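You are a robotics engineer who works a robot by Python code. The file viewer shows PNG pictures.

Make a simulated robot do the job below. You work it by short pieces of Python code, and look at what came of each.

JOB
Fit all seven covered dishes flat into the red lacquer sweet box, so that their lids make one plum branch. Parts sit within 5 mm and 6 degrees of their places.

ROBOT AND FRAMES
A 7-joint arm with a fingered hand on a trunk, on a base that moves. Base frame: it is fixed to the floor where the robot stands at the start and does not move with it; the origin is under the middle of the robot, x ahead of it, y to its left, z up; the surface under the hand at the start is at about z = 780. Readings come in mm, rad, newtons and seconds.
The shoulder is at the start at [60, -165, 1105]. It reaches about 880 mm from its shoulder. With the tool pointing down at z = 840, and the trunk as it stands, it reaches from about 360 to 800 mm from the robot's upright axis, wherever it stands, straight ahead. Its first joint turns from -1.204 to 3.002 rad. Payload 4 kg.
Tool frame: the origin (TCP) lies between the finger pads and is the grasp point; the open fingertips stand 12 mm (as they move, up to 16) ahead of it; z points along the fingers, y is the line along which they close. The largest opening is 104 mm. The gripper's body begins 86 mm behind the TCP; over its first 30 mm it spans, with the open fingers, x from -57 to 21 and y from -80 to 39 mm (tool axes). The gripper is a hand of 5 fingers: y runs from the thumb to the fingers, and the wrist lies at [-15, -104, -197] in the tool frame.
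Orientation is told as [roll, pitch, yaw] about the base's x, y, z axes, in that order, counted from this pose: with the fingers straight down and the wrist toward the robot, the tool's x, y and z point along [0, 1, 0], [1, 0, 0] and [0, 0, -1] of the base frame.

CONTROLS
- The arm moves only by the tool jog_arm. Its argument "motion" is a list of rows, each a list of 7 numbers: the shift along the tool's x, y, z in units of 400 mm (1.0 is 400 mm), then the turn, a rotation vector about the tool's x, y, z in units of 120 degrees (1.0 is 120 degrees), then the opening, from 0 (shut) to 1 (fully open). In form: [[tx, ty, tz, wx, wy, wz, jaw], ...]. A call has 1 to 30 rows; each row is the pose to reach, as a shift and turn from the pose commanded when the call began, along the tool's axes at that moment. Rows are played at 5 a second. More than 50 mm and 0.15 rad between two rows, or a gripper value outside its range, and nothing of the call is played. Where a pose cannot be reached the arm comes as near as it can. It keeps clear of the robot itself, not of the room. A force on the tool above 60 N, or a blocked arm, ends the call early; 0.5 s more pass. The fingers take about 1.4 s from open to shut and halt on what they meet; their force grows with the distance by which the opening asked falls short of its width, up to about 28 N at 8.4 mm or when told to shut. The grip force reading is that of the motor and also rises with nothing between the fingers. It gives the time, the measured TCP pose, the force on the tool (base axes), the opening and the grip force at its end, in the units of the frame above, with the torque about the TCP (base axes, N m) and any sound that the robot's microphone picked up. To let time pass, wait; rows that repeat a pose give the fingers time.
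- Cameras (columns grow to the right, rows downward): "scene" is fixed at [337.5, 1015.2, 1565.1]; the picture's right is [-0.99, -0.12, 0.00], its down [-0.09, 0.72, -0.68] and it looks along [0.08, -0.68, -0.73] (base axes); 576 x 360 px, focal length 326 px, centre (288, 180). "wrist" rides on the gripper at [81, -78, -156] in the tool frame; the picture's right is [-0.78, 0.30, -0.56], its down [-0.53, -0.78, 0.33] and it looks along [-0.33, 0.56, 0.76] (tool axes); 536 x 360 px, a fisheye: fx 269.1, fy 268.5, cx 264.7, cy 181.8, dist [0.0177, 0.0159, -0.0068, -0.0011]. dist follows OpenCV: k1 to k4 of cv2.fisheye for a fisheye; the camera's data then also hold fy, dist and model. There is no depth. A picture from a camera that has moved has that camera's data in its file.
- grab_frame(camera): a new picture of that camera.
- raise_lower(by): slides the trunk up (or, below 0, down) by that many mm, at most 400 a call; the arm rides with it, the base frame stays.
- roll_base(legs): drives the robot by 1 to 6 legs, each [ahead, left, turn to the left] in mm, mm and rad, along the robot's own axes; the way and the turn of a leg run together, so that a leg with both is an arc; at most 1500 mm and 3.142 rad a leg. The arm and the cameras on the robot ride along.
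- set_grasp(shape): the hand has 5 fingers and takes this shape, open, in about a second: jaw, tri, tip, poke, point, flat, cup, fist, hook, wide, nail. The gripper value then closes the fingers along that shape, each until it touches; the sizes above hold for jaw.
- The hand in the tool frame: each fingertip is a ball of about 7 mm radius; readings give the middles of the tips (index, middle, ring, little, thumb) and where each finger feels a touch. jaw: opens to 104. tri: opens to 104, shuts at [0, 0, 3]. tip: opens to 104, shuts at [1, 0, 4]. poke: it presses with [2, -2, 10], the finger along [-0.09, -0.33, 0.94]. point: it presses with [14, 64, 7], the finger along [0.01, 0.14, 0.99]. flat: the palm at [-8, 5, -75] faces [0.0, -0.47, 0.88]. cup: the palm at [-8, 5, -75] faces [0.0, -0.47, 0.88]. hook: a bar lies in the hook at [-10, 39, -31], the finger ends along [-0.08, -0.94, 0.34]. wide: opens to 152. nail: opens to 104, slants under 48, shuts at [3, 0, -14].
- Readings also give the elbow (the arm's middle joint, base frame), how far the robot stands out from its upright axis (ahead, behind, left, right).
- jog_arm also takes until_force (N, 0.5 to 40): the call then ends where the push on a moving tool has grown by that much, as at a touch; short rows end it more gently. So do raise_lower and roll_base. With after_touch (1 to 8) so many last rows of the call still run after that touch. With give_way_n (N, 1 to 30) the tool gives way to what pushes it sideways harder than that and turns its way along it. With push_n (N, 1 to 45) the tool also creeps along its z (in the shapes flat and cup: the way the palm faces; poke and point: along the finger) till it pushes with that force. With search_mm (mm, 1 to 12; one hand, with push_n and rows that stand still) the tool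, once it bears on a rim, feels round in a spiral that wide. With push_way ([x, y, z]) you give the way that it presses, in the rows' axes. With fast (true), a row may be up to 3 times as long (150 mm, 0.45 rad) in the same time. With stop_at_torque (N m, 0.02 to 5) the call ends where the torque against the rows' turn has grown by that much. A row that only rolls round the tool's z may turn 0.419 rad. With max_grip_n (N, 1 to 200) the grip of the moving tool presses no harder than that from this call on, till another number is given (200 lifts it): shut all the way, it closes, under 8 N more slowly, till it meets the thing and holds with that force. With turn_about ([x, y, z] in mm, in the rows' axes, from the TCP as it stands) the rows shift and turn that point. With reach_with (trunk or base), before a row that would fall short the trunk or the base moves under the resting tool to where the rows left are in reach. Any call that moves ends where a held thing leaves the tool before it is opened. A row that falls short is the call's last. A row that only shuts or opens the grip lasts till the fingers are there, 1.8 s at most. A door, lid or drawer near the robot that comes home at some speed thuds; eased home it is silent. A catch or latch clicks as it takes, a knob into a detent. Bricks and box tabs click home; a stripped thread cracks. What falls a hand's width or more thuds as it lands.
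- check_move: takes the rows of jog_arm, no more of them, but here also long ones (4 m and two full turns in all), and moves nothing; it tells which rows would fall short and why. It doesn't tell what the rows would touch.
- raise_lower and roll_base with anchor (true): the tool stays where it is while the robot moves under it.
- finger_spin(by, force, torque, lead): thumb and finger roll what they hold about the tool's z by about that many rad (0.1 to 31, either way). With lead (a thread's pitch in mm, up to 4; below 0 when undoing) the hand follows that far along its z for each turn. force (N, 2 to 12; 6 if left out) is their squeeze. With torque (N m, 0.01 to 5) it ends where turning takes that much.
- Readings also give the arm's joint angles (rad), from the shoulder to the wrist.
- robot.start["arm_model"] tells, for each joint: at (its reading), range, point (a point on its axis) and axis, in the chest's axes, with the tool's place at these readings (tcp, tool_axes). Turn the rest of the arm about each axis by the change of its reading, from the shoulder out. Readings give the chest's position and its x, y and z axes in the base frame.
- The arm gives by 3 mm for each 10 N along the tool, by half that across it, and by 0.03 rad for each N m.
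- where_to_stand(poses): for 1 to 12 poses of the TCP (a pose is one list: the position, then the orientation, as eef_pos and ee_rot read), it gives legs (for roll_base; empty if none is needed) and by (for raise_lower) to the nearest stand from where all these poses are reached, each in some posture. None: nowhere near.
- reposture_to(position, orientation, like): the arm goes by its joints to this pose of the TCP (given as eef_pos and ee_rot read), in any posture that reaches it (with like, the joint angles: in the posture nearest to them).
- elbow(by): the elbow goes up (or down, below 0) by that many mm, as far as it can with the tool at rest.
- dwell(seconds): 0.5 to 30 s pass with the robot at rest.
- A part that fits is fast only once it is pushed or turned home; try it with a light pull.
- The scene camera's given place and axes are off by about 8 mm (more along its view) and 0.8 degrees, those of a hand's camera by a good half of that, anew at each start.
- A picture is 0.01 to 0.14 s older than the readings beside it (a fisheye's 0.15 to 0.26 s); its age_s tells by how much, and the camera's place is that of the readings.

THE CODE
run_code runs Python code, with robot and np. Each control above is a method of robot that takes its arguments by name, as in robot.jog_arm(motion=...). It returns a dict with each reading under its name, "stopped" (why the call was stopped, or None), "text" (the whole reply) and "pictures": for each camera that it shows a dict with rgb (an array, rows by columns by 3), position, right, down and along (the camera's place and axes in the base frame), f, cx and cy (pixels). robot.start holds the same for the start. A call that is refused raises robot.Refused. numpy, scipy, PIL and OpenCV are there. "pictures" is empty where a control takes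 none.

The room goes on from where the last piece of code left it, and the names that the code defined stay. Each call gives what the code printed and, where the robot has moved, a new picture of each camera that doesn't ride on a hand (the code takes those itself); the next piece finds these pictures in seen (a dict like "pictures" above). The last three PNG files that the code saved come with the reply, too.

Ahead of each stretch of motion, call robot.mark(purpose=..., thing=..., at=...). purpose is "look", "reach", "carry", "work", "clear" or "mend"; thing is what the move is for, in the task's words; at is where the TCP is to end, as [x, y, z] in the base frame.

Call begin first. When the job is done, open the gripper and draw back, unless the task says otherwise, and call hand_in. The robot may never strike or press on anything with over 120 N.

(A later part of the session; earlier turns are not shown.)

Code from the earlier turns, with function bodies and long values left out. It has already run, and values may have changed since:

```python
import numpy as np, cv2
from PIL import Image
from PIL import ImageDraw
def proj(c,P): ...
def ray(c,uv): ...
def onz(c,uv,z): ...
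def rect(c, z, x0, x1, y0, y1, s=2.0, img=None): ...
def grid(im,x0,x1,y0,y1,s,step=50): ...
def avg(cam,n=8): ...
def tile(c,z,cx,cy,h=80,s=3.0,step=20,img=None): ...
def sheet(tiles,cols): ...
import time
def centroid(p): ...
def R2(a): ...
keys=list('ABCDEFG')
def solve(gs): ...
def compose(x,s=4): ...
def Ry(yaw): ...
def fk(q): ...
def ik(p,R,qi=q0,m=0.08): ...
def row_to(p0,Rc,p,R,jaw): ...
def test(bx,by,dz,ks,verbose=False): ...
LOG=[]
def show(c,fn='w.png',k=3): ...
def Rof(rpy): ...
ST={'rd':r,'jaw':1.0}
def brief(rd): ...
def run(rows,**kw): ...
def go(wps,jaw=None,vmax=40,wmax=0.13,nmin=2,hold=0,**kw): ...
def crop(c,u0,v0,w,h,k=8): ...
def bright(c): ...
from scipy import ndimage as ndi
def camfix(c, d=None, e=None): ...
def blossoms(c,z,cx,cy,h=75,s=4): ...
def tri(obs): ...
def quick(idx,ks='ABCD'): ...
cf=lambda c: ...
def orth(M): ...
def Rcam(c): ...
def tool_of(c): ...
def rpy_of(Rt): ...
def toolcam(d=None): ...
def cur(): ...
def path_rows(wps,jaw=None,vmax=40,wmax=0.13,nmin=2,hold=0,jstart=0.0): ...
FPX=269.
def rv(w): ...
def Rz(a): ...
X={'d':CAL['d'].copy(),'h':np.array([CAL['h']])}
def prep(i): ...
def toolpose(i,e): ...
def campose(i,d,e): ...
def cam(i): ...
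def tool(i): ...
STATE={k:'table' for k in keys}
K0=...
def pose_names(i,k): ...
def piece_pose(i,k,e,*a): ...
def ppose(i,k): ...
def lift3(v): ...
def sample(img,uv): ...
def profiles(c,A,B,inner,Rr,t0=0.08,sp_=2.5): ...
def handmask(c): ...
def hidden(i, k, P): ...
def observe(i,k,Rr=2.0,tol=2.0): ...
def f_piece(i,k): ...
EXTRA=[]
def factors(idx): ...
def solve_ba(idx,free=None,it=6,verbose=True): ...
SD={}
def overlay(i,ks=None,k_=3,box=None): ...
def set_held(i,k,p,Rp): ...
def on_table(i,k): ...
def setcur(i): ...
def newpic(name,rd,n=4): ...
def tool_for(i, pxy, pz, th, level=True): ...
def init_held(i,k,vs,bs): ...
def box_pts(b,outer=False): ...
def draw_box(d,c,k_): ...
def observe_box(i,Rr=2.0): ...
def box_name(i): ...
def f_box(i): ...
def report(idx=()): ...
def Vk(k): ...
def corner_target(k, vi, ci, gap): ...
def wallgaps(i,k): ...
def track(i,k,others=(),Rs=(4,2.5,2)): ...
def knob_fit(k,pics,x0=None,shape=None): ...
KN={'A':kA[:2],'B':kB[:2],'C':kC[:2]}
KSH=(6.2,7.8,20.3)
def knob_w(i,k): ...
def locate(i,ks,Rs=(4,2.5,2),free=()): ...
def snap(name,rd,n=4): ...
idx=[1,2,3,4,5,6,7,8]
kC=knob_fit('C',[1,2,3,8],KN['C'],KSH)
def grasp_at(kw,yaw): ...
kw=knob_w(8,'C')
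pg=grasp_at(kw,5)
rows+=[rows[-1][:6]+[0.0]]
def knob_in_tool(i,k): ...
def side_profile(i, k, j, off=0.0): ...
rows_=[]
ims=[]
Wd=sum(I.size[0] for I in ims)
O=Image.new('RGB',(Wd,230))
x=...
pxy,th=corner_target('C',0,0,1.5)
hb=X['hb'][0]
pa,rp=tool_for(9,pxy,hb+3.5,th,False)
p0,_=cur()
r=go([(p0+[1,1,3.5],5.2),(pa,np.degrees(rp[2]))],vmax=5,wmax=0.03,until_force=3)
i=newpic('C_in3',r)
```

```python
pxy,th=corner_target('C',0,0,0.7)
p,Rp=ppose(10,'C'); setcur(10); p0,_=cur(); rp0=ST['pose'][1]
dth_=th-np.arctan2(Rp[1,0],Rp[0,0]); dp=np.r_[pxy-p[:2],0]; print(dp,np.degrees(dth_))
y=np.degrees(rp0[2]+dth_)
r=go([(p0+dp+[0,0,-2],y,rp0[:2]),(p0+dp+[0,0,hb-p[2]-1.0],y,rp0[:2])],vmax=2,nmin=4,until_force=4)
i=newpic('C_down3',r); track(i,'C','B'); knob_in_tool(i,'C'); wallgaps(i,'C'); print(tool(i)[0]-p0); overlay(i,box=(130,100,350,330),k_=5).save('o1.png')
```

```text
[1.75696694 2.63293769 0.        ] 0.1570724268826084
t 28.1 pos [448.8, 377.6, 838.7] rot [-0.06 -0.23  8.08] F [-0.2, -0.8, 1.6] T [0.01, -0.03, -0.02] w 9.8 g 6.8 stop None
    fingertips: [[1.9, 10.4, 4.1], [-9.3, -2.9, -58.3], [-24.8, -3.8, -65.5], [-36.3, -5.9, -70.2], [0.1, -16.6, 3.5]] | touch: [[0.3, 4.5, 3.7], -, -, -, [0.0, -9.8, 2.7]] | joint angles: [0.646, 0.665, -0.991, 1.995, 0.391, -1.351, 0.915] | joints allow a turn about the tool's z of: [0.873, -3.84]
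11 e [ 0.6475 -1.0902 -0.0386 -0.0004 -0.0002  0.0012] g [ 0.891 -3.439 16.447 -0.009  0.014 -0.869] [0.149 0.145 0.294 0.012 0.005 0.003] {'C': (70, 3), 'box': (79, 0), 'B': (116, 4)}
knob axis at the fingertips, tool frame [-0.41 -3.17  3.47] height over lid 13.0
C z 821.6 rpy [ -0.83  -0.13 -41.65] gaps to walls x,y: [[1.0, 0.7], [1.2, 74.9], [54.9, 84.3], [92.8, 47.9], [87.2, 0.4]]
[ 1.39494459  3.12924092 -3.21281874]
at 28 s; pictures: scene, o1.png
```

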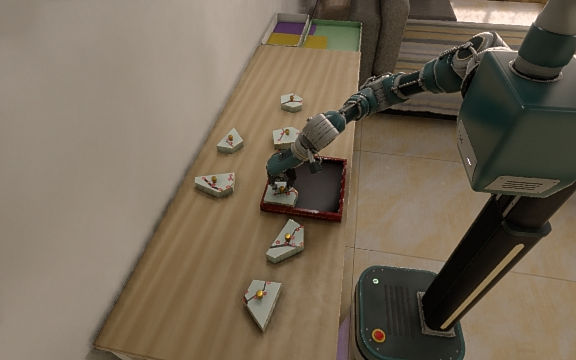

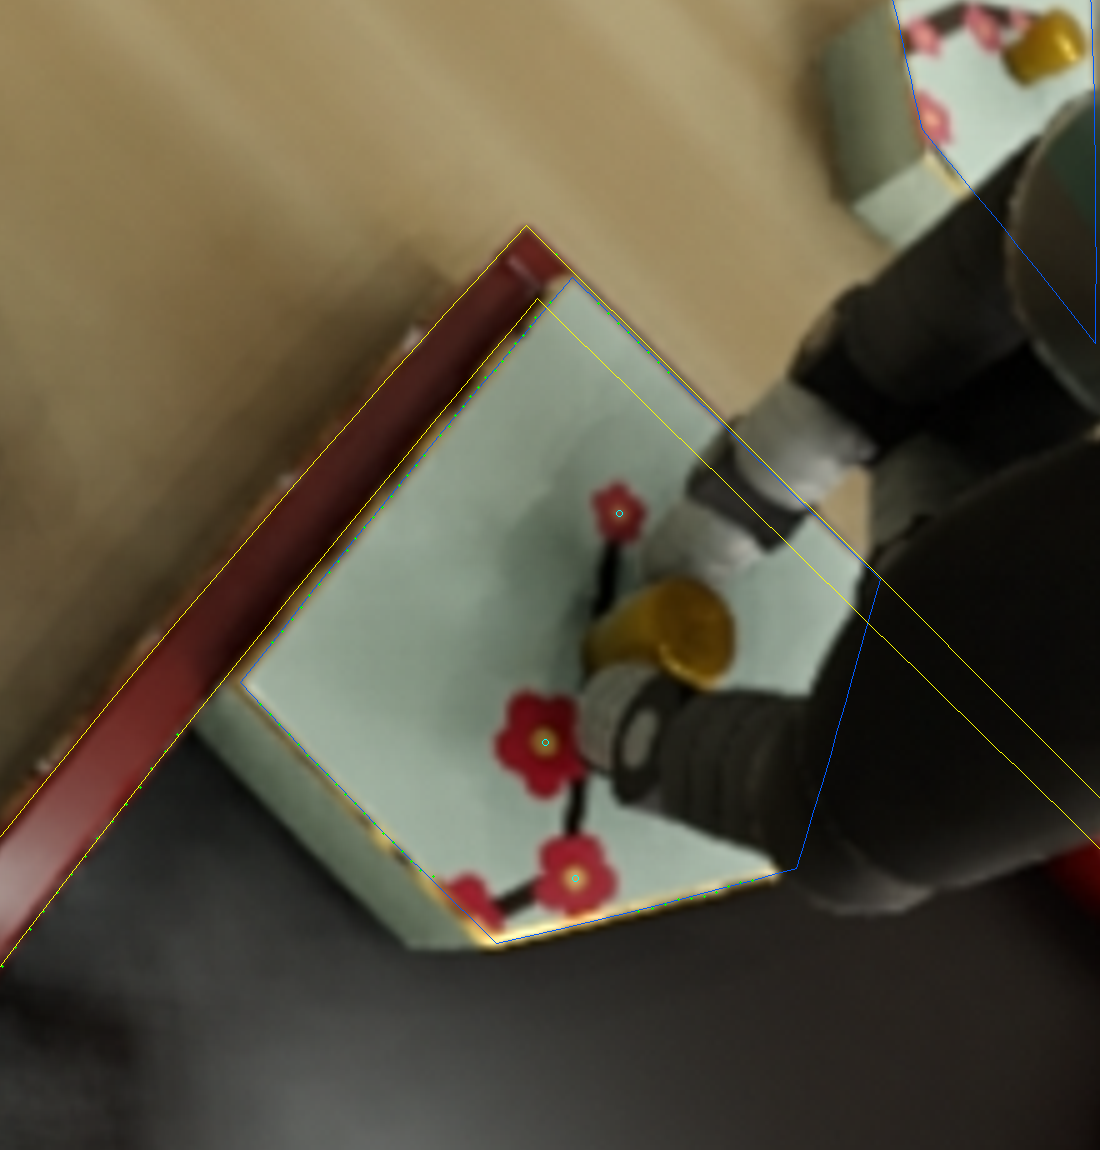

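```python
def from_px(i,k,uvs):
    X['V'+k]=(onz(cam(i),np.array(uvs,float),X['h'][0])[:,:2]-K0[k]).ravel()
a=np.array([(1655,25),(1725,3),(1828,365),(1640,395),(1563,280)],float)-[1440,0]
from_px(1,'D',proj(LOG[1],np.c_[660+80-a[:,1]/3,355+80-a[:,0]/3,np.full(5,804)]))
from_px(0,'E',np.array([(238,465),(362,625),(200,630),(170,530)])/3-.5)
from_px(0,'F',np.array([(78,822),(213,862),(219,1013),(163,1053),(45,1000)])/3-.5)
def set_blossoms(k,pics,drop=()):
    L=[]
    for i in pics:
        p,Rp=ppose(i,k)
        for P,uv in blossoms(cam(i),p[2],p[0],p[1]):
            q=(Rp.T@(P-p))[:2]
            if cv2.pointPolygonTest(Vk(k).astype(np.float32),(float(q[0]),float(q[1])),True)>3 and np.linalg.norm(q)>7.5: L.append(q)
    out=list(X['B'+k].reshape(-1,2)) if 'B'+k in X else []
    for q in L:
        if all(np.linalg.norm(q-o_)>8 for o_ in out): out.append(q)
    X['B'+k]=np.array(out).ravel(); print(k,np.array(out).round(1).tolist())
    if not out: X.pop('B'+k)
for k in 'EF': set_blossoms(k,[0])
p,Rp=ppose(11,'C')
def on_floor(i,k):
    def f(e,g,h):
        p,Rp=piece_pose(i,k,e,g); return np.array([(p[2]-h[0])/0.3,Rp[0,2]/0.006,Rp[1,2]/0.006])
    return (f,[f'e{i}',f'g{i}','hb'],False)
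EXTRA+=[on_floor(9,'C'),on_floor(11,'C')]
X0={k:X['V'+k].copy() for k in keys}
def vprior(k): return (lambda V:(V-X0[k])/3.0,['V'+k],False)
EXTRA+=[vprior(k) for k in 'DEF']
idx=list(range(12))
for Rr in(2.5,2):
    for j in idx: observe(j,'D',Rr,3)
    for k in 'EF': observe(0,k,Rr,3)
    solve_ba(idx)
report()
def shapes(ks=keys):
    for k in ks:
        V=Vk(k); print(k,centroid(V)[0].round(1),round(centroid(V)[1]),np.linalg.norm(np.roll(V,-1,0)-V,axis=1).round(1),'knob',KN.get(k))
shapes(); kD=knob_fit('D',[1,2,5,8,9],(1,-2),KSH); KN['D']=kD[:2]
sheet([overlay(1,'D',6,(180,190,260,280)),overlay(9,'D',6,(275,60,355,150)),overlay(0,'E',6,(45,140,125,230)),overlay(0,'F',6,(5,265,85,355))],4).save('o1.png')
```

```text
E [[-3.5, 9.2]]
F [[28.6, 25.5], [22.4, -10.1], [15.6, -21.3], [-32.7, -19.1]]
cost 551.2 it 4
cost 540.9 it 4
d [-3.6838  7.8411  6.8882  0.0063  0.0102 -0.0068] [0.4822 0.4699 0.9557 0.0013 0.0011 0.0015] h [808.1] [1.]
box [380.959 311.524  -0.059 110.458 110.458 809.229   9.566] [0.702 0.579 0.002 0.394 0.256 1.03  0.107]
A [-2.7  0.5] 5716 [ 82.3  52.1  71.2 113.1] knob [ 1.40022993 -1.32209687]
B [ 3.7 -5.9] 6603 [127.9  46.7  55.6  86.   25.7] knob [ 3.29131846 -3.13506966]
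C [2.8 4.1] 6576 [74.  54.6 52.4 47.7 85.9] knob [ 1.13667871 -0.8481611 ]
D [ 0.8 -3.5] 6654 [ 22.6 124.7  62.5  42.4  89.4] knob None
E [  1.5 -13. ] 5219 [113.3  87.8  54.1  53. ] knob None
F [ 6.7 -4.8] 7316 [70.4 71.9 38.1 61.7 89.4] knob None
G [ 0. -0.] 6663 [57.2 51.  61.5 40.7 42.4 53.7] knob None
D knob [ 4.72 -0.08  6.2   7.8  20.3 ] [15, 23, 21, 23, 24] 0.44
at 28 s; pictures: o1.png
```

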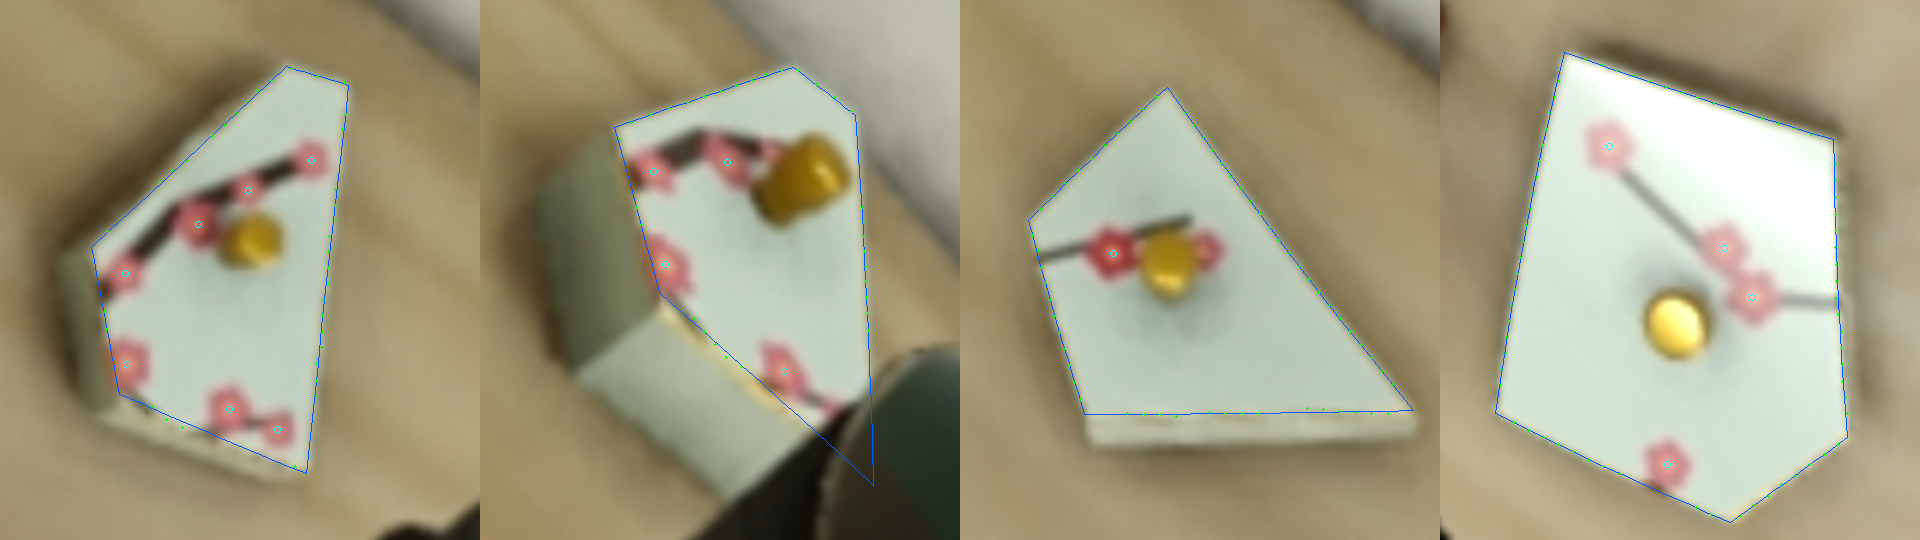

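```python
def grasp_at(kw,yaw): return np.array(kw)+[0,0,15]-Ry(np.radians(yaw))@np.array([0.3,-2.4,0])
OPEN=0.32
def leave_and_reach(i,k_old,k_new,yaw,zs=32,via=(),zt=872):
    p,Rp=ppose(i,k_old); nm=f'p{k_old}{i}'; X[nm]=np.r_[p[:2],np.arctan2(Rp[1,0],Rp[0,0])]
    setcur(i); p0,_=cur(); y0=np.degrees(ST['pose'][1][2])
    robot.mark(purpose='clear',thing='covered dish in the box',at=[p0[0],p0[1],p0[2]+25])
    rd=run([[0,0,0,0,0,0,OPEN]]); STATE[k_old]=nm
    kw=np.r_[K0[k_new]+KN[k_new],X['h'][0]]; pg=grasp_at(kw,yaw)
    robot.mark(purpose='reach',thing=NAME[k_new],at=pg.tolist())
    u=(pg-p0)*[1,1,0]
    wps=[(p0+[0,0,22],y0),(p0*[1,1,0]+0.12*u+[0,0,zt],y0+0.12*(yaw-y0)),*via,(p0*[1,1,0]+0.85*u+[0,0,zt],y0+0.88*(yaw-y0)),(pg+[0,0,zs],yaw)]
    return go(wps,vmax=38,wmax=0.125,hold=1)
NAME={'A':'covered dish for the near side','B':'covered dish for the near left corner','C':'covered dish for the far left corner','D':'covered dish for the far right corner','E':'covered dish for the far side','F':'covered dish for the near right corner','G':'six-sided covered dish for the middle'}
r=leave_and_reach(11,'C','D',30)
i=newpic('D_in',r); locate(i,'DE'); overlay(i).save('o1.png')
```

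```text
t 29.8 pos [448.3, 378.9, 837.5] rot [-0.06 -0.11  8.08] F [-0.2, -1.0, 0.6] T [-0.03, 0.01, 0.0] w 30.7 g 0.0 stop None
    mean force: [-0.19, -0.14, 0.54] | fingertips: [[0.0, 24.2, 3.9], [-8.0, -3.1, -48.1], [-25.4, -6.8, -55.9], [-36.7, -8.1, -62.9], [-0.2, -25.4, 3.3]] | joint angles: [0.644, 0.665, -0.991, 1.995, 0.391, -1.351, 0.915] | joints allow a turn about the tool's z of: [0.873, -3.84]
t 32.0 pos [667.8, 352.4, 852.4] rot [ 0.06  0.   29.74] F [-0.8, -0.3, 0.2] T [0.04, -0.02, 0.01] w 30.7 g 0.1 stop None
    fingertips: [[0.0, 24.2, 3.9], [-7.6, -3.4, -46.6], [-25.7, -6.8, -55.5], [-36.2, -8.2, -61.8], [-0.2, -25.4, 3.3]] | joint angles: [1.042, 0.37, -0.939, 0.972, 1.002, -0.96, -0.112] | joints allow a turn about the tool's z of: [1.745, -0.524]
12 e [-0.1657  1.7282  0.3379  0.0007  0.0017 -0.0006] {'box': (10, 0), 'D': (75, 6)} tool [668.6 354.3 850.7] [ 0.18  0.12 29.72] []
at 32 s; pictures: scene, o1.png
```

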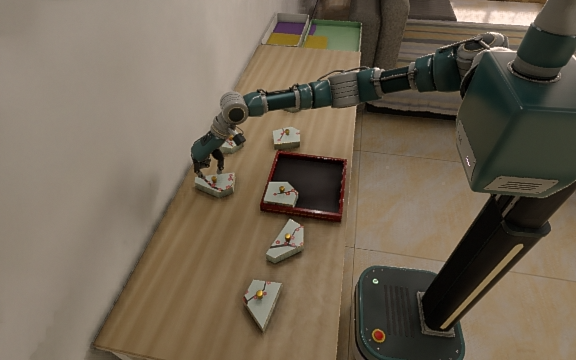

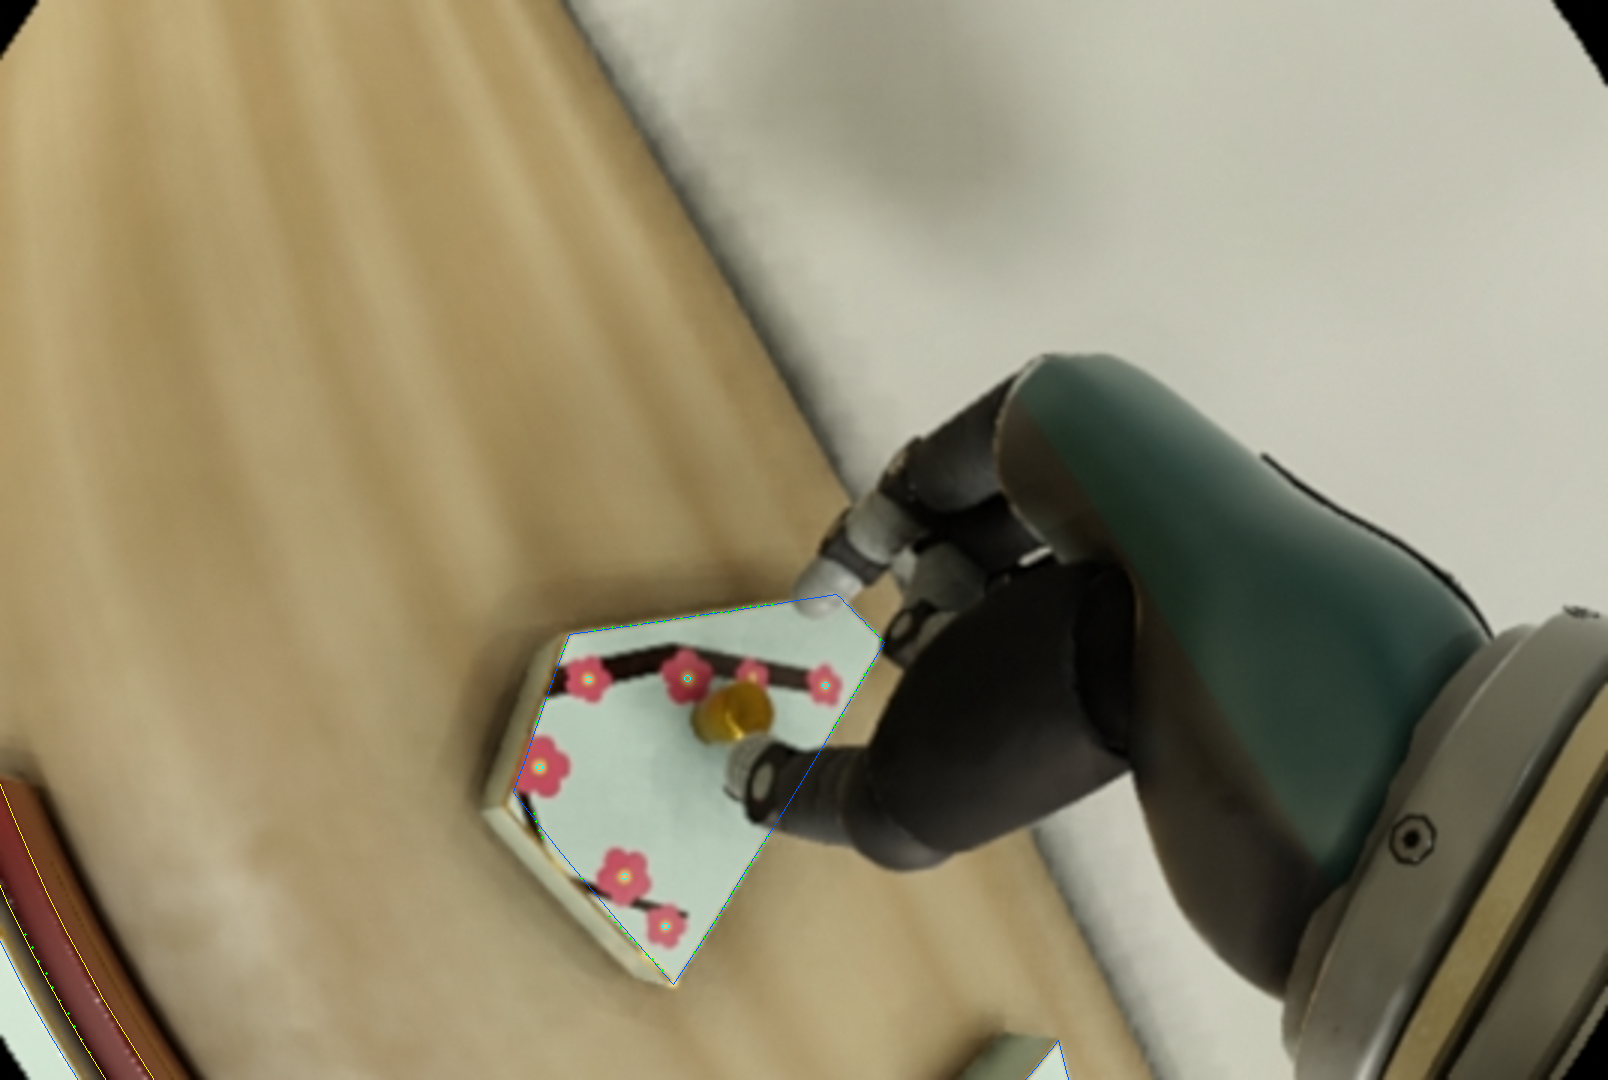

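```python
c=cam(12); p,Rp=ppose(12,'D')
I=tile(c,p[2],p[0],p[1],80,7,10,img=bright(c)); d=ImageDraw.Draw(I)
Q=[((80-v[1])*7,(80-v[0])*7) for v in Vk('D')]; d.line(Q+Q[:1],fill=(0,90,255)); I.save('z.png'); print(Vk('D').round(1))
```

```text
[[ 66.7   8.3]
 [ 73.3 -13.4]
 [-46.5 -48. ]
 [-51.3  14.3]
 [-17.2  39.4]]
at 32 s; pictures: z.png
```

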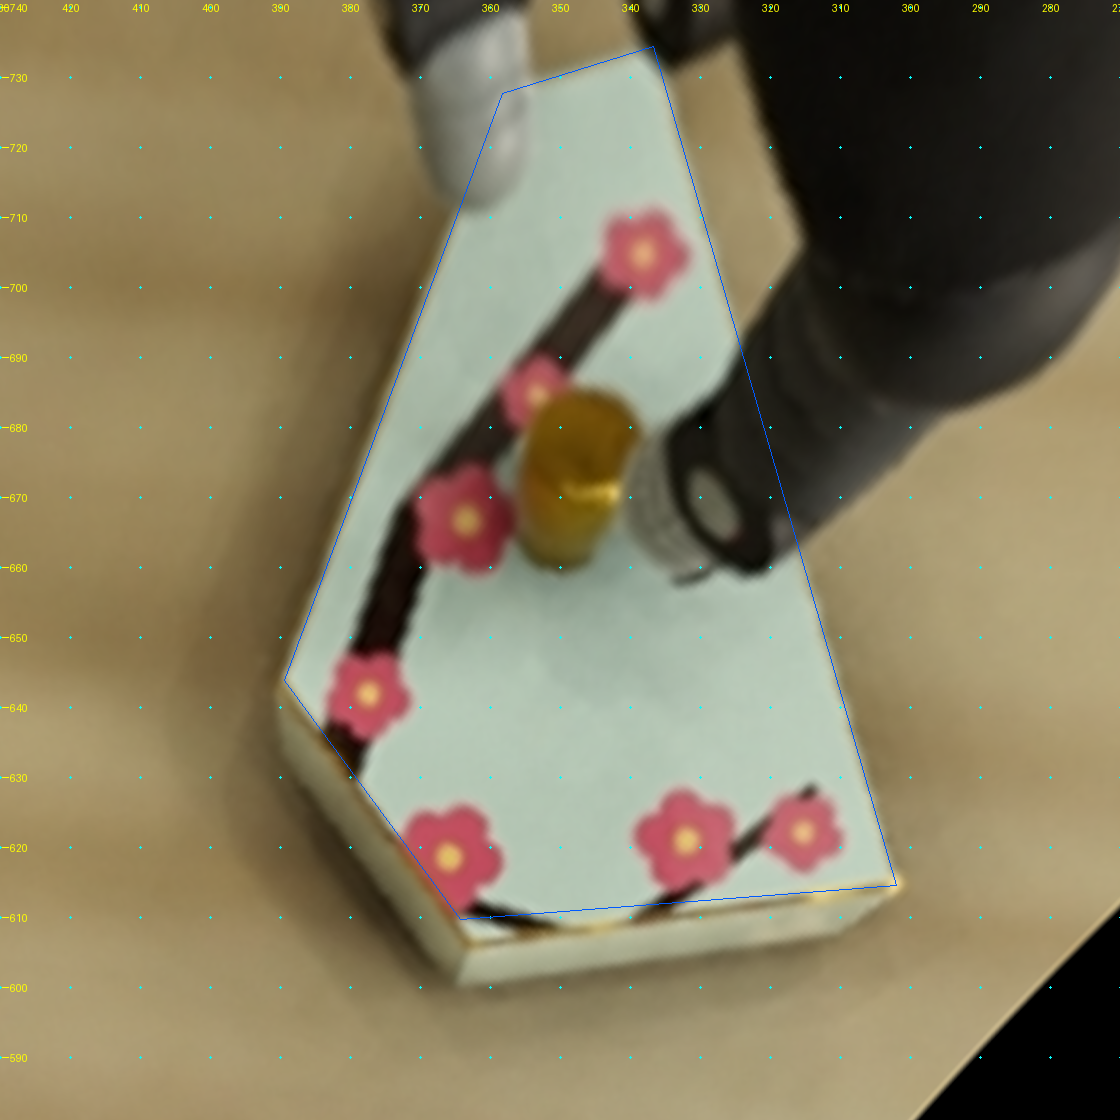

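```python
def vfix(i,k,j,local):
    p,Rp=ppose(i,k); uv=proj(cam(i),p+Rp@np.r_[local,0]); un=LOG[i]['unit']
    def f(d,e,V,*a):
        cp,Rm=campose(i,d,e); p,Rp=piece_pose(i,k,e,*a); return (proj(un,Rm.T@(p+Rp@np.r_[V[2*j:2*j+2],0]-cp))-uv)/0.25
    EXTRA.append((f,['d',f'e{i}','V'+k]+pose_names(i,k),False)); X['V'+k][2*j:2*j+2]=local
vfix(12,'D',3,(-54.2,12.6))
_observe=observe
SKIP={('D',2):(0.38,1.0)}
def observe(i,k,Rr=2.0,tol=2.0):
    _observe(i,k,Rr,tol); o=LOG[i]['obs'].get(k)
    if o is None or not len(o['E']): return
    p,Rp=ppose(i,k); L=((onz(cam(i),o['UV'],p[2])-p)@Rp)[:,:2]; V=Vk(k); keep=np.ones(len(L),bool)
    for (kk,j),(t0,t1) in SKIP.items():
        if kk==k:
            e=V[(j+1)%len(V)]-V[j]; t=(L-V[j])@e/(e@e); keep&=~((o['E']==j)&(t>t0)&(t<t1))
    for n in('E','UV','ray','w'): o[n]=o[n][keep]
idx=list(range(13))
for j in idx: observe(j,'D',2,2.5)
solve_ba(idx); observe(12,'D',2,2); observe_box(12,2); solve_ba(idx); report([12]); shapes('D')
KN['D']=knob_fit('D',[1,2,12],KN['D'],KSH)[:2]
def grip(i,k,yaw,others=''):
    kw=knob_w(i,k); pg=grasp_at(kw,yaw); setcur(i); print('to',pg.round(1),'from',cur()[0].round(1))
    rows=path_rows([(pg,yaw)],vmax=10,nmin=4,hold=1); rows+=[rows[-1][:6]+[0.0]]
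    rd=run(rows,max_grip_n=7.5); P=ppose(i,k); STATE[k]='held'; X[f'g{i}']=np.zeros(6)
    j=newpic(k+'_grip',rd); X.pop(f'g{i}')
    if others: locate(j,others)
    set_held(j,k,*P); EXTRA.append(on_table(j,k)); track(j,k,others,Rs=(6,3,2)); knob_in_tool(j,k); return j
i=grip(12,'D',30); overlay(i).save('o1.png')
```

```text
cost 559.7 it 5
cost 561.9 it 4
d [-3.7127  7.6849  7.0124  0.0054  0.0106 -0.0056] [0.4786 0.4645 0.9514 0.0012 0.001  0.0014] h [807.8] [1.]
box [380.926 311.228  -0.06  110.721 110.721 808.648   9.547] [0.691 0.564 0.002 0.38  0.233 1.007 0.106]
12 [-0.1509  1.2795  0.2812  0.0004  0.0006 -0.0007] {'box': (10, 0), 'D': (70, 6)} []
D [ 0.3 -3.9] 6754 [ 22.6 124.1  61.1  45.8  89.5] knob [ 4.71591465 -0.07962172]
D knob [ 4.67 -0.32  6.2   7.8  20.3 ] [15, 23, 22] 0.4
to [667.9 350.6 822.8] from [668.6 353.9 850.7]
t 35.2 pos [666.2, 348.5, 825.0] rot [-0.34  0.29 30.25] F [-0.8, 0.4, -0.7] T [0.0, -0.01, 0.0] w 10.2 g 7.4 stop None
    mean force: [0.04, -0.07, 0.13] | fingertips: [[0.8, 10.3, 4.7], [-8.2, -3.3, -57.9], [-25.1, -5.8, -63.7], [-37.2, -5.7, -69.8], [-0.1, -15.3, 3.5]] | touch: [[2.2, 6.1, 4.6], -, -, -, [1.8, -8.7, 2.6]] | joint angles: [1.012, 0.356, -0.939, 0.922, 1.005, -0.913, -0.162] | joints allow a turn about the tool's z of: [1.571, -0.524]
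13 e [ 0.      0.     -0.5894  0.0002  0.0001 -0.    ] g [ 5.449 -4.977 15.583  0.    -0.003 -0.52 ] [0.075 0.073 0.16  0.003 0.003 0.001] {'D': (55, 6)}
knob axis at the fingertips, tool frame [ 2.84 -1.12  3.48] height over lid 12.1
at 35 s; pictures: scene, o1.png
```

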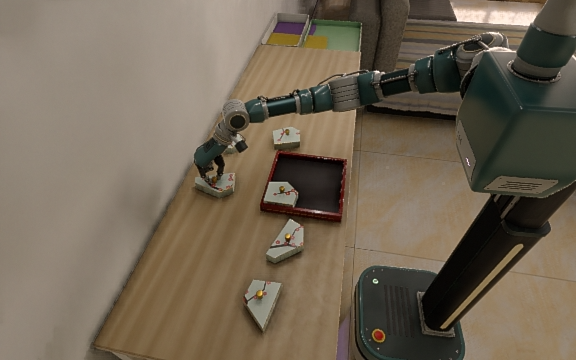

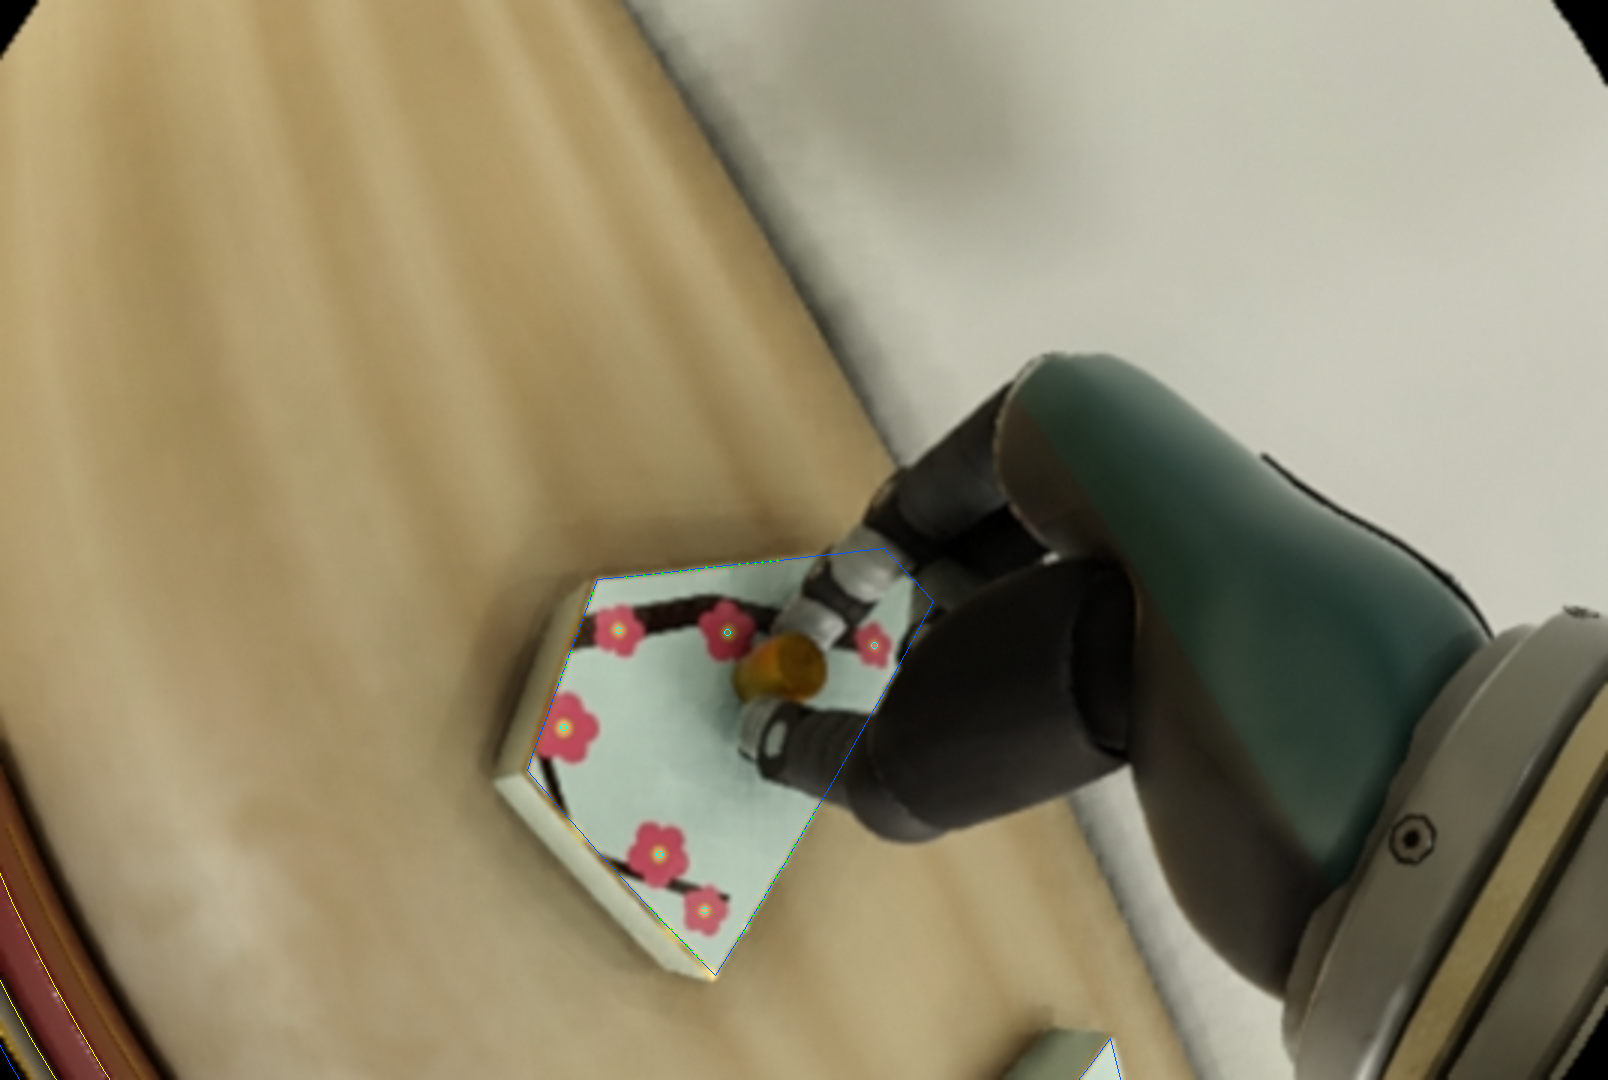

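```python
p,Rp=ppose(13,'D'); print(p,tool(13)[0],K0['D'])
robot.mark(purpose='mend',thing=NAME['D'],at=tool(13)[0].tolist())
r=run([[0,0,0,0,0,0,0.22],[2.5/400,-0.0/400,0,0,0,0,0.22],[2.5/400,0,0,0,0,0,0.22]])
i=newpic('D_centre',r); EXTRA.append(on_table(i,'D')); track(i,'D'); knob_in_tool(i,'D')
```

```text
[660.98251342 350.54554004 807.91513949] [668.03180155 348.45621106 823.51151219] [661. 350.]
t 37.1 pos [666.8, 350.4, 825.2] rot [-0.29  0.34 30.19] F [-0.1, 0.0, 0.9] T [0.01, 0.0, -0.03] w 22.1 g 0.0 stop None
    fingertips: [[0.1, 18.3, 4.5], [-9.3, -4.3, -47.9], [-24.2, -7.3, -56.5], [-35.9, -8.3, -62.2], [0.0, -20.4, 2.7]] | joint angles: [1.014, 0.353, -0.939, 0.922, 1.004, -0.915, -0.159] | joints allow a turn about the tool's z of: [1.571, -0.524]
14 e [ 0.      0.     -0.139   0.0001 -0.0002 -0.    ] g [ 3.949 -5.648 16.689  0.005  0.002 -0.524] [0.08  0.076 0.166 0.004 0.003 0.002] {'D': (53, 5)}
knob axis at the fingertips, tool frame [ 1.26 -1.74  3.52] height over lid 13.2
at 37 s; pictures: scene
```

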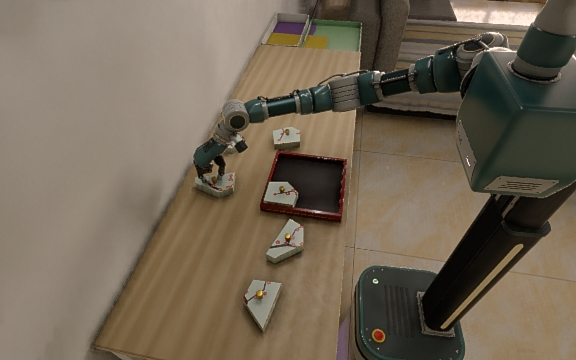

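```python
robot.mark(purpose='reach',thing=NAME['D'],at=tool(14)[0].tolist())
r=run([[0.9/400,0,0.8/400,0,0,0,0.22],[0.9/400,0,0.8/400,0,0,0,0.0]],max_grip_n=7.5)
i=newpic('D_grip2',r); EXTRA.append(on_table(i,'D')); track(i,'D'); knob_in_tool(i,'D')
```

```text
t 38.6 pos [665.1, 351.6, 824.1] rot [-0.29  0.34 30.19] F [-0.6, 0.8, 0.4] T [0.0, -0.02, 0.02] w 10.5 g 7.6 stop None
    fingertips: [[0.5, 10.9, 3.4], [-8.2, -4.3, -51.4], [-25.0, -6.8, -59.3], [-36.1, -8.7, -65.0], [0.5, -14.5, 2.7]] | touch: [[1.1, 6.7, 4.3], -, -, -, [-0.5, -9.7, 3.1]] | joint angles: [1.011, 0.354, -0.941, 0.927, 1.0, -0.915, -0.154] | joints allow a turn about the tool's z of: [1.571, -0.524]
15 e [ 0.      0.      0.3954  0.0001 -0.0002 -0.    ] g [ 2.828 -5.007 15.748  0.007  0.001 -0.515] [0.082 0.077 0.167 0.004 0.003 0.002] {'D': (51, 5)}
knob axis at the fingertips, tool frame [ 0.16 -1.09  3.52] height over lid 12.2
at 39 s; pictures: scene
```

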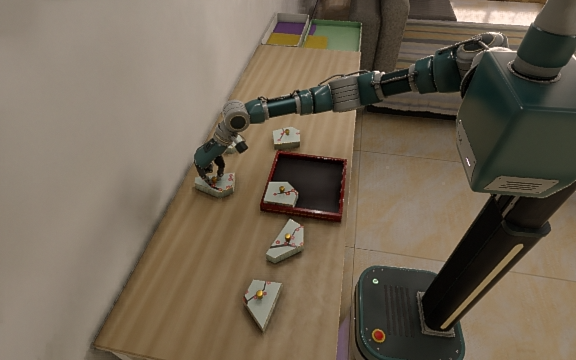

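```python
def unwrap(a,ref): return a+360*np.round((ref-a)/360)
def carry(i,k,pxy,th,zhov,yaw_hint,zfly=878):
    pt,rp=tool_for(i,pxy,zhov,th,False); setcur(i); p0,_=cur(); y0=np.degrees(ST['pose'][1][2]); y1=unwrap(np.degrees(rp[2]),yaw_hint)
    zf=zfly+pt[2]-zhov; u=(pt-p0)*[1,1,0]; b=p0*[1,1,0]; dy=y1-y0
    robot.mark(purpose='carry',thing=NAME[k],at=[pt[0],pt[1],pt[2]-zhov+X['hb'][0]]); print('to',pt.round(1),round(y1,1))
    wps=[(p0+[0,0,30],y0),(b+0.1*u+[0,0,zf-6],y0+0.08*dy),(b+0.5*u+[0,0,zf+4],y0+0.5*dy),(b+0.96*u+[0,0,zf-3],y0+0.97*dy),(pt,y1)]
    rows=path_rows(wps,vmax=30,wmax=0.125,hold=0)
    if len(rows)>30: rows=path_rows(wps,vmax=40,wmax=0.132,hold=0)
    chk=robot.check_move(motion=rows)['text']
    if not chk.startswith('every row'): print(chk); return None
    return run(rows)
pxy,th=corner_target('D',1,1,4.0)
r=carry(15,'D',pxy,th,843,10)
i=newpic('D_hover',r); track(i,'D','BC',Rs=(5,3,2)); knob_in_tool(i,'D'); wallgaps(i,'D'); overlay(i).save('o1.png')
```

```text
to [421.9 234.1 858.7] 10.0
t 41.9 pos [419.3, 234.4, 860.9] rot [ 0.57  0.06 10.08] F [-0.3, 0.2, -1.6] T [-0.01, -0.03, -0.01] w 10.5 g 6.9 stop None
    fingertips: [[0.5, 10.9, 3.4], [-9.2, -3.3, -59.3], [-25.0, -3.7, -66.0], [-36.7, -5.5, -70.6], [0.5, -14.5, 2.7]] | touch: [[0.5, 6.5, 3.5], -, -, -, [0.1, -9.5, 2.9]] | joint angles: [0.522, 1.126, -0.834, 2.11, 0.681, -1.052, 0.77] | joints allow a turn about the tool's z of: [2.094, -3.665]
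16 e [ 0.808  -0.2998  1.4777 -0.0017 -0.0008 -0.0009] g [ 2.703 -4.468 16.118  0.008 -0.022 -0.488] [0.082 0.078 0.176 0.004 0.003 0.001] {'D': (54, 6), 'box': (100, 0), 'B': (28, 1), 'C': (97, 2)}
knob axis at the fingertips, tool frame [ 0.13 -0.77  3.46] height over lid 12.6
D z 844.1 rpy [  1.36  -0.71 -17.99] gaps to walls x,y: [[3.8, 28.2], [3.0, 5.7], [94.4, 2.3], [101.6, 63.0], [77.2, 79.6]]
at 42 s; pictures: scene, o1.png
```

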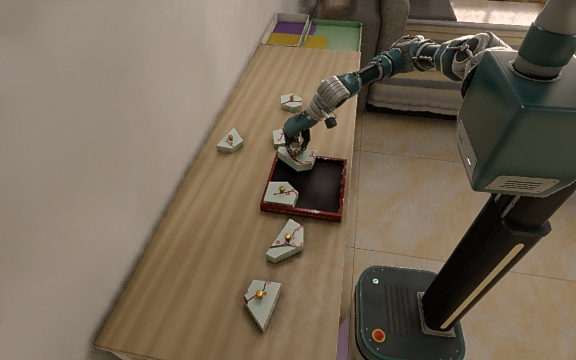

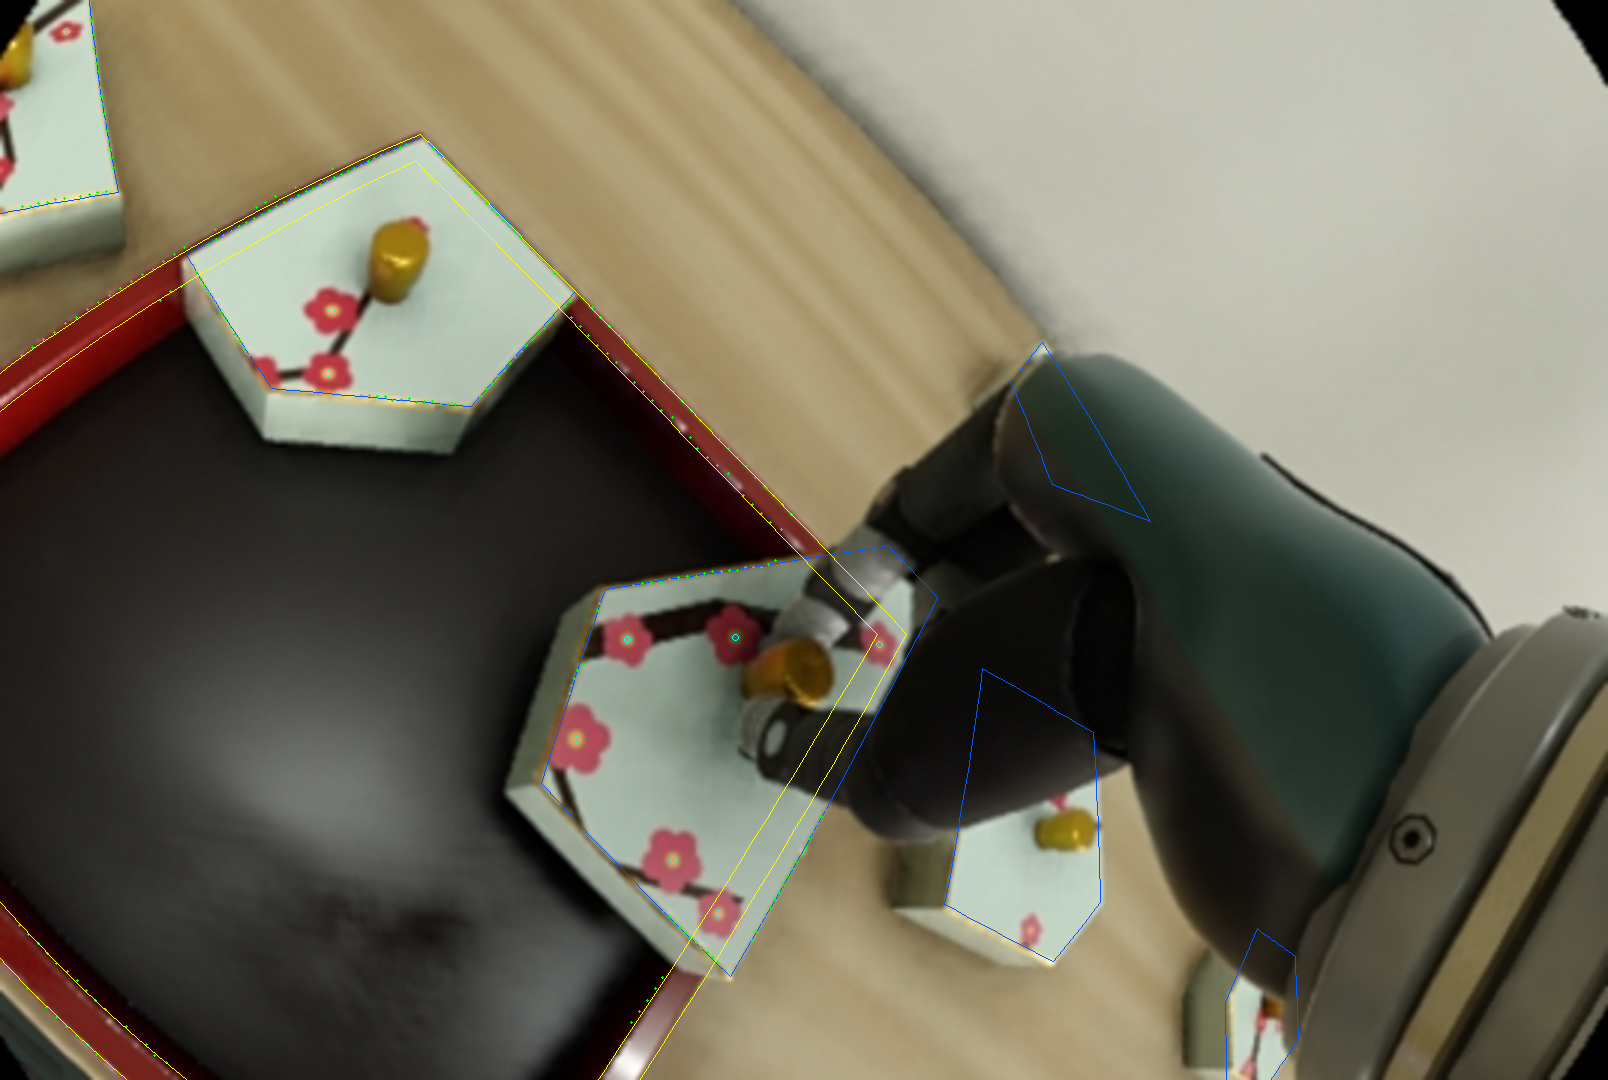

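```python
def hidden(i,k,P):
    c=cam(i); hid=np.zeros(len(P),bool)
    for j in keys:
        s=LOG[i]['state'][j]
        if j!=k and (s=='held' or (k=='box' and s!='table')):
            p,Rp=ppose(i,j); V=lift3(X['V'+j]); W=np.vstack([V,V-[0,0,28 if s=='held' else 12]])@Rp.T+p
            hull=cv2.convexHull(proj(c,W).astype(np.float32))
            hid|=np.array([cv2.pointPolygonTest(hull,(float(u),float(v)),True)>-3 for u,v in proj(c,P)])
    return hid
_observe_box=observe_box
def observe_box(i,Rr=2.0):
    _observe_box(i,Rr); o=LOG[i]['obs'].get('box')
    if o is None: return
    c=cam(i); V=box_pts(X['box']); ctr=V.mean(0); keep=np.ones(len(o['E']),bool)
    for j in range(4):
        m=(V[j]+V[(j+1)%4])/2; inn=(ctr-m)/np.linalg.norm(ctr-m)
        if (c['position']-m)@inn>0: keep&=o['E']!=j
    for n in('E','UV','ray'): o[n]=o[n][keep]
    if keep.sum()<6: LOG[i]['obs'].pop('box')
X['rho']=np.array([1.0])
def f_box(i):
    o=LOG[i]['obs']['box']; sg=np.r_[np.ones(4),-np.ones(4)][o['E']]
    def f(d,e,b,rho):
        cp,Rm=campose(i,d,e); n=[];A=[]; bb=b.copy(); bb[3:5]+=rho[0]; bb[6]-=2*rho[0]; bb[5]-=rho[0]
        for outer in(False,True):
            W=(box_pts(bb,outer)-cp)@Rm; n.append(np.cross(W,np.roll(W,-1,0)))
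        n=np.vstack(n); n/=np.linalg.norm(n,axis=1)[:,None]
        dist=(cp[2]-b[5])/np.abs(o['ray']@Rm[2])
        return ((o['ray']*n[o['E']]).sum(1)-sg*rho[0]/dist)*FPX/0.6
    return (f,['d',f'e{i}','box','rho'],True)
EXTRA.append((lambda r_:(r_-1.0)/0.7,['rho'],False))
idx=list(range(len(LOG)))
for j in idx: observe_box(j,2)
solve_ba(idx)
for j in idx: observe_box(j,2)
solve_ba(idx); report([16]); print(X['rho'],SD['rho'],X['hb'],X['pC11']); shapes('ABCDEF'); wallgaps(16,'C'); wallgaps(16,'D')
for j in idx:
    if 'box' in LOG[j]['obs']:
        f,ns,_=f_box(j); rr=f(*[X[n] for n in ns])*0.6; E=LOG[j]['obs']['box']['E']; print(j,{int(e):(int((E==e).sum()),round(float(np.median(rr[E==e])),2)) for e in np.unique(E)})
```

```text
cost 559.6 it 4
cost 569.0 it 4
d [-3.8038  7.587   7.0019  0.0048  0.0112 -0.0049] [0.474  0.4579 0.9452 0.0011 0.0009 0.0013] h [807.9] [1.]
box [380.706 311.471  -0.061 110.476 110.61  808.895  10.094] [0.594 0.542 0.002 0.312 0.259 1.077 0.298]
16 [ 0.404  -0.823   1.2167 -0.0005 -0.0011 -0.0007] {'D': (54, 6), 'box': (57, 0), 'B': (28, 1), 'C': (97, 2)} [ 2.731 -4.335 15.888  0.008 -0.021 -0.488]
[0.88184706] [0.6387593] [821.2852041] [446.41993557 377.64744786  -0.72406971]
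A [-2.   0.6] 5714 [ 82.3  52.1  71.2 113.1] knob [ 1.40022993 -1.32209687]
B [ 4.  -5.8] 6604 [127.8  46.7  55.6  86.   25.7] knob [ 3.29131846 -3.13506966]
C [3.1 3.8] 6576 [74.2 54.4 52.3 47.8 85.9] knob [ 1.13667871 -0.8481611 ]
D [ 0. -4.] 6732 [ 22.5 123.9  61.   45.7  89.6] knob [ 4.67253658 -0.32184277]
E [  1.3 -13.3] 5205 [113.1  87.7  54.   53. ] knob None
F [ 6.7 -4.7] 7304 [70.3 71.9 38.1 61.7 89.4] knob None
C z 821.3 rpy [  0.     0.   -41.49] gaps to walls x,y: [[1.7, 1.6], [1.7, 75.8], [55.2, 85.3], [93.1, 49.2], [87.6, 1.8]]
D z 844.1 rpy [  1.44  -0.66 -17.96] gaps to walls x,y: [[3.9, 27.4], [3.0, 4.9], [94.1, 1.6], [101.2, 62.2], [77.2, 78.8]]
1 {3: (13, 0.05), 4: (31, -0.09)}
5 {3: (53, 0.02), 4: (6, 0.08), 5: (18, -0.04)}
6 {3: (48, -0.04), 4: (6, -0.03), 5: (20, 0.05)}
7 {3: (50, -0.03), 4: (14, 0.01), 5: (18, -0.19)}
8 {3: (55, -0.05), 4: (22, 0.02), 5: (21, 0.13)}
9 {3: (60, -0.03), 4: (10, -0.2), 5: (19, -0.06)}
10 {3: (58, -0.07), 4: (10, 0.14), 5: (16, -0.03)}
11 {3: (26, 0.11), 4: (11, 0.21), 5: (16, 0.01)}
16 {4: (23, 0.05), 5: (3, -0.17), 6: (9, 0.06), 7: (22, 0.11)}
at 42 s; pictures: none, as the robot has not moved
```

```python
hb=X['hb'][0]
def lower_in(i,pxy,th,zmid,zend,level=True,vmax=6,uf=3):
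    pa,rp=tool_for(i,pxy,zmid,th,level); pb,_=tool_for(i,pxy,zend,th,level); setcur(i); y=unwrap(np.degrees(rp[2]),np.degrees(ST['pose'][1][2]))
    print('step',(pa-cur()[0]).round(1),np.degrees(rp-ST['pose'][1]).round(2))
    return go([(pa,y,rp[:2]),(pb,y,rp[:2])],vmax=vmax,wmax=0.02,until_force=uf)
pxy,th=corner_target('D',1,1,3.2)
r=lower_in(16,pxy,th,839,hb+3.5)
i=newpic('D_in',r); track(i,'D','BC'); knob_in_tool(i,'D'); wallgaps(i,'D'); overlay(i).save('o1.png')
```

```text
step [ 1.   0.2 -5.1] [-0.97  1.26 -1.58]
t 43.8 pos [422.4, 234.3, 841.8] rot [-0.69  1.26  8.48] F [-0.5, 0.6, -1.0] T [0.04, 0.01, 0.0] w 10.5 g 6.7 stop None
    fingertips: [[0.5, 10.9, 3.4], [-9.2, -3.3, -59.3], [-25.0, -3.7, -66.0], [-36.7, -5.5, -70.6], [0.5, -14.5, 2.7]] | touch: [[1.3, 7.1, 4.6], -, -, -, [-0.3, -8.4, 2.7]] | joint angles: [0.527, 1.091, -0.871, 2.075, 0.63, -1.072, 0.798] | joints allow a turn about the tool's z of: [1.222, -3.665]
17 e [-1.1521  0.0437  0.7268  0.0006 -0.0016 -0.0006] g [ 2.828 -4.424 15.714  0.004 -0.015 -0.491] [0.083 0.079 0.176 0.004 0.003 0.001] {'D': (54, 6), 'box': (62, 0), 'B': (20, 0), 'C': (105, 2)}
knob axis at the fingertips, tool frame [ 0.3  -0.64  3.51] height over lid 12.2
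D z 825.8 rpy [ -0.38  -0.01 -19.68] gaps to walls x,y: [[2.7, 25.9], [2.5, 3.4], [94.5, 3.8], [103.5, 64.2], [74.4, 79.5]]
at 44 s; pictures: scene, o1.png
```

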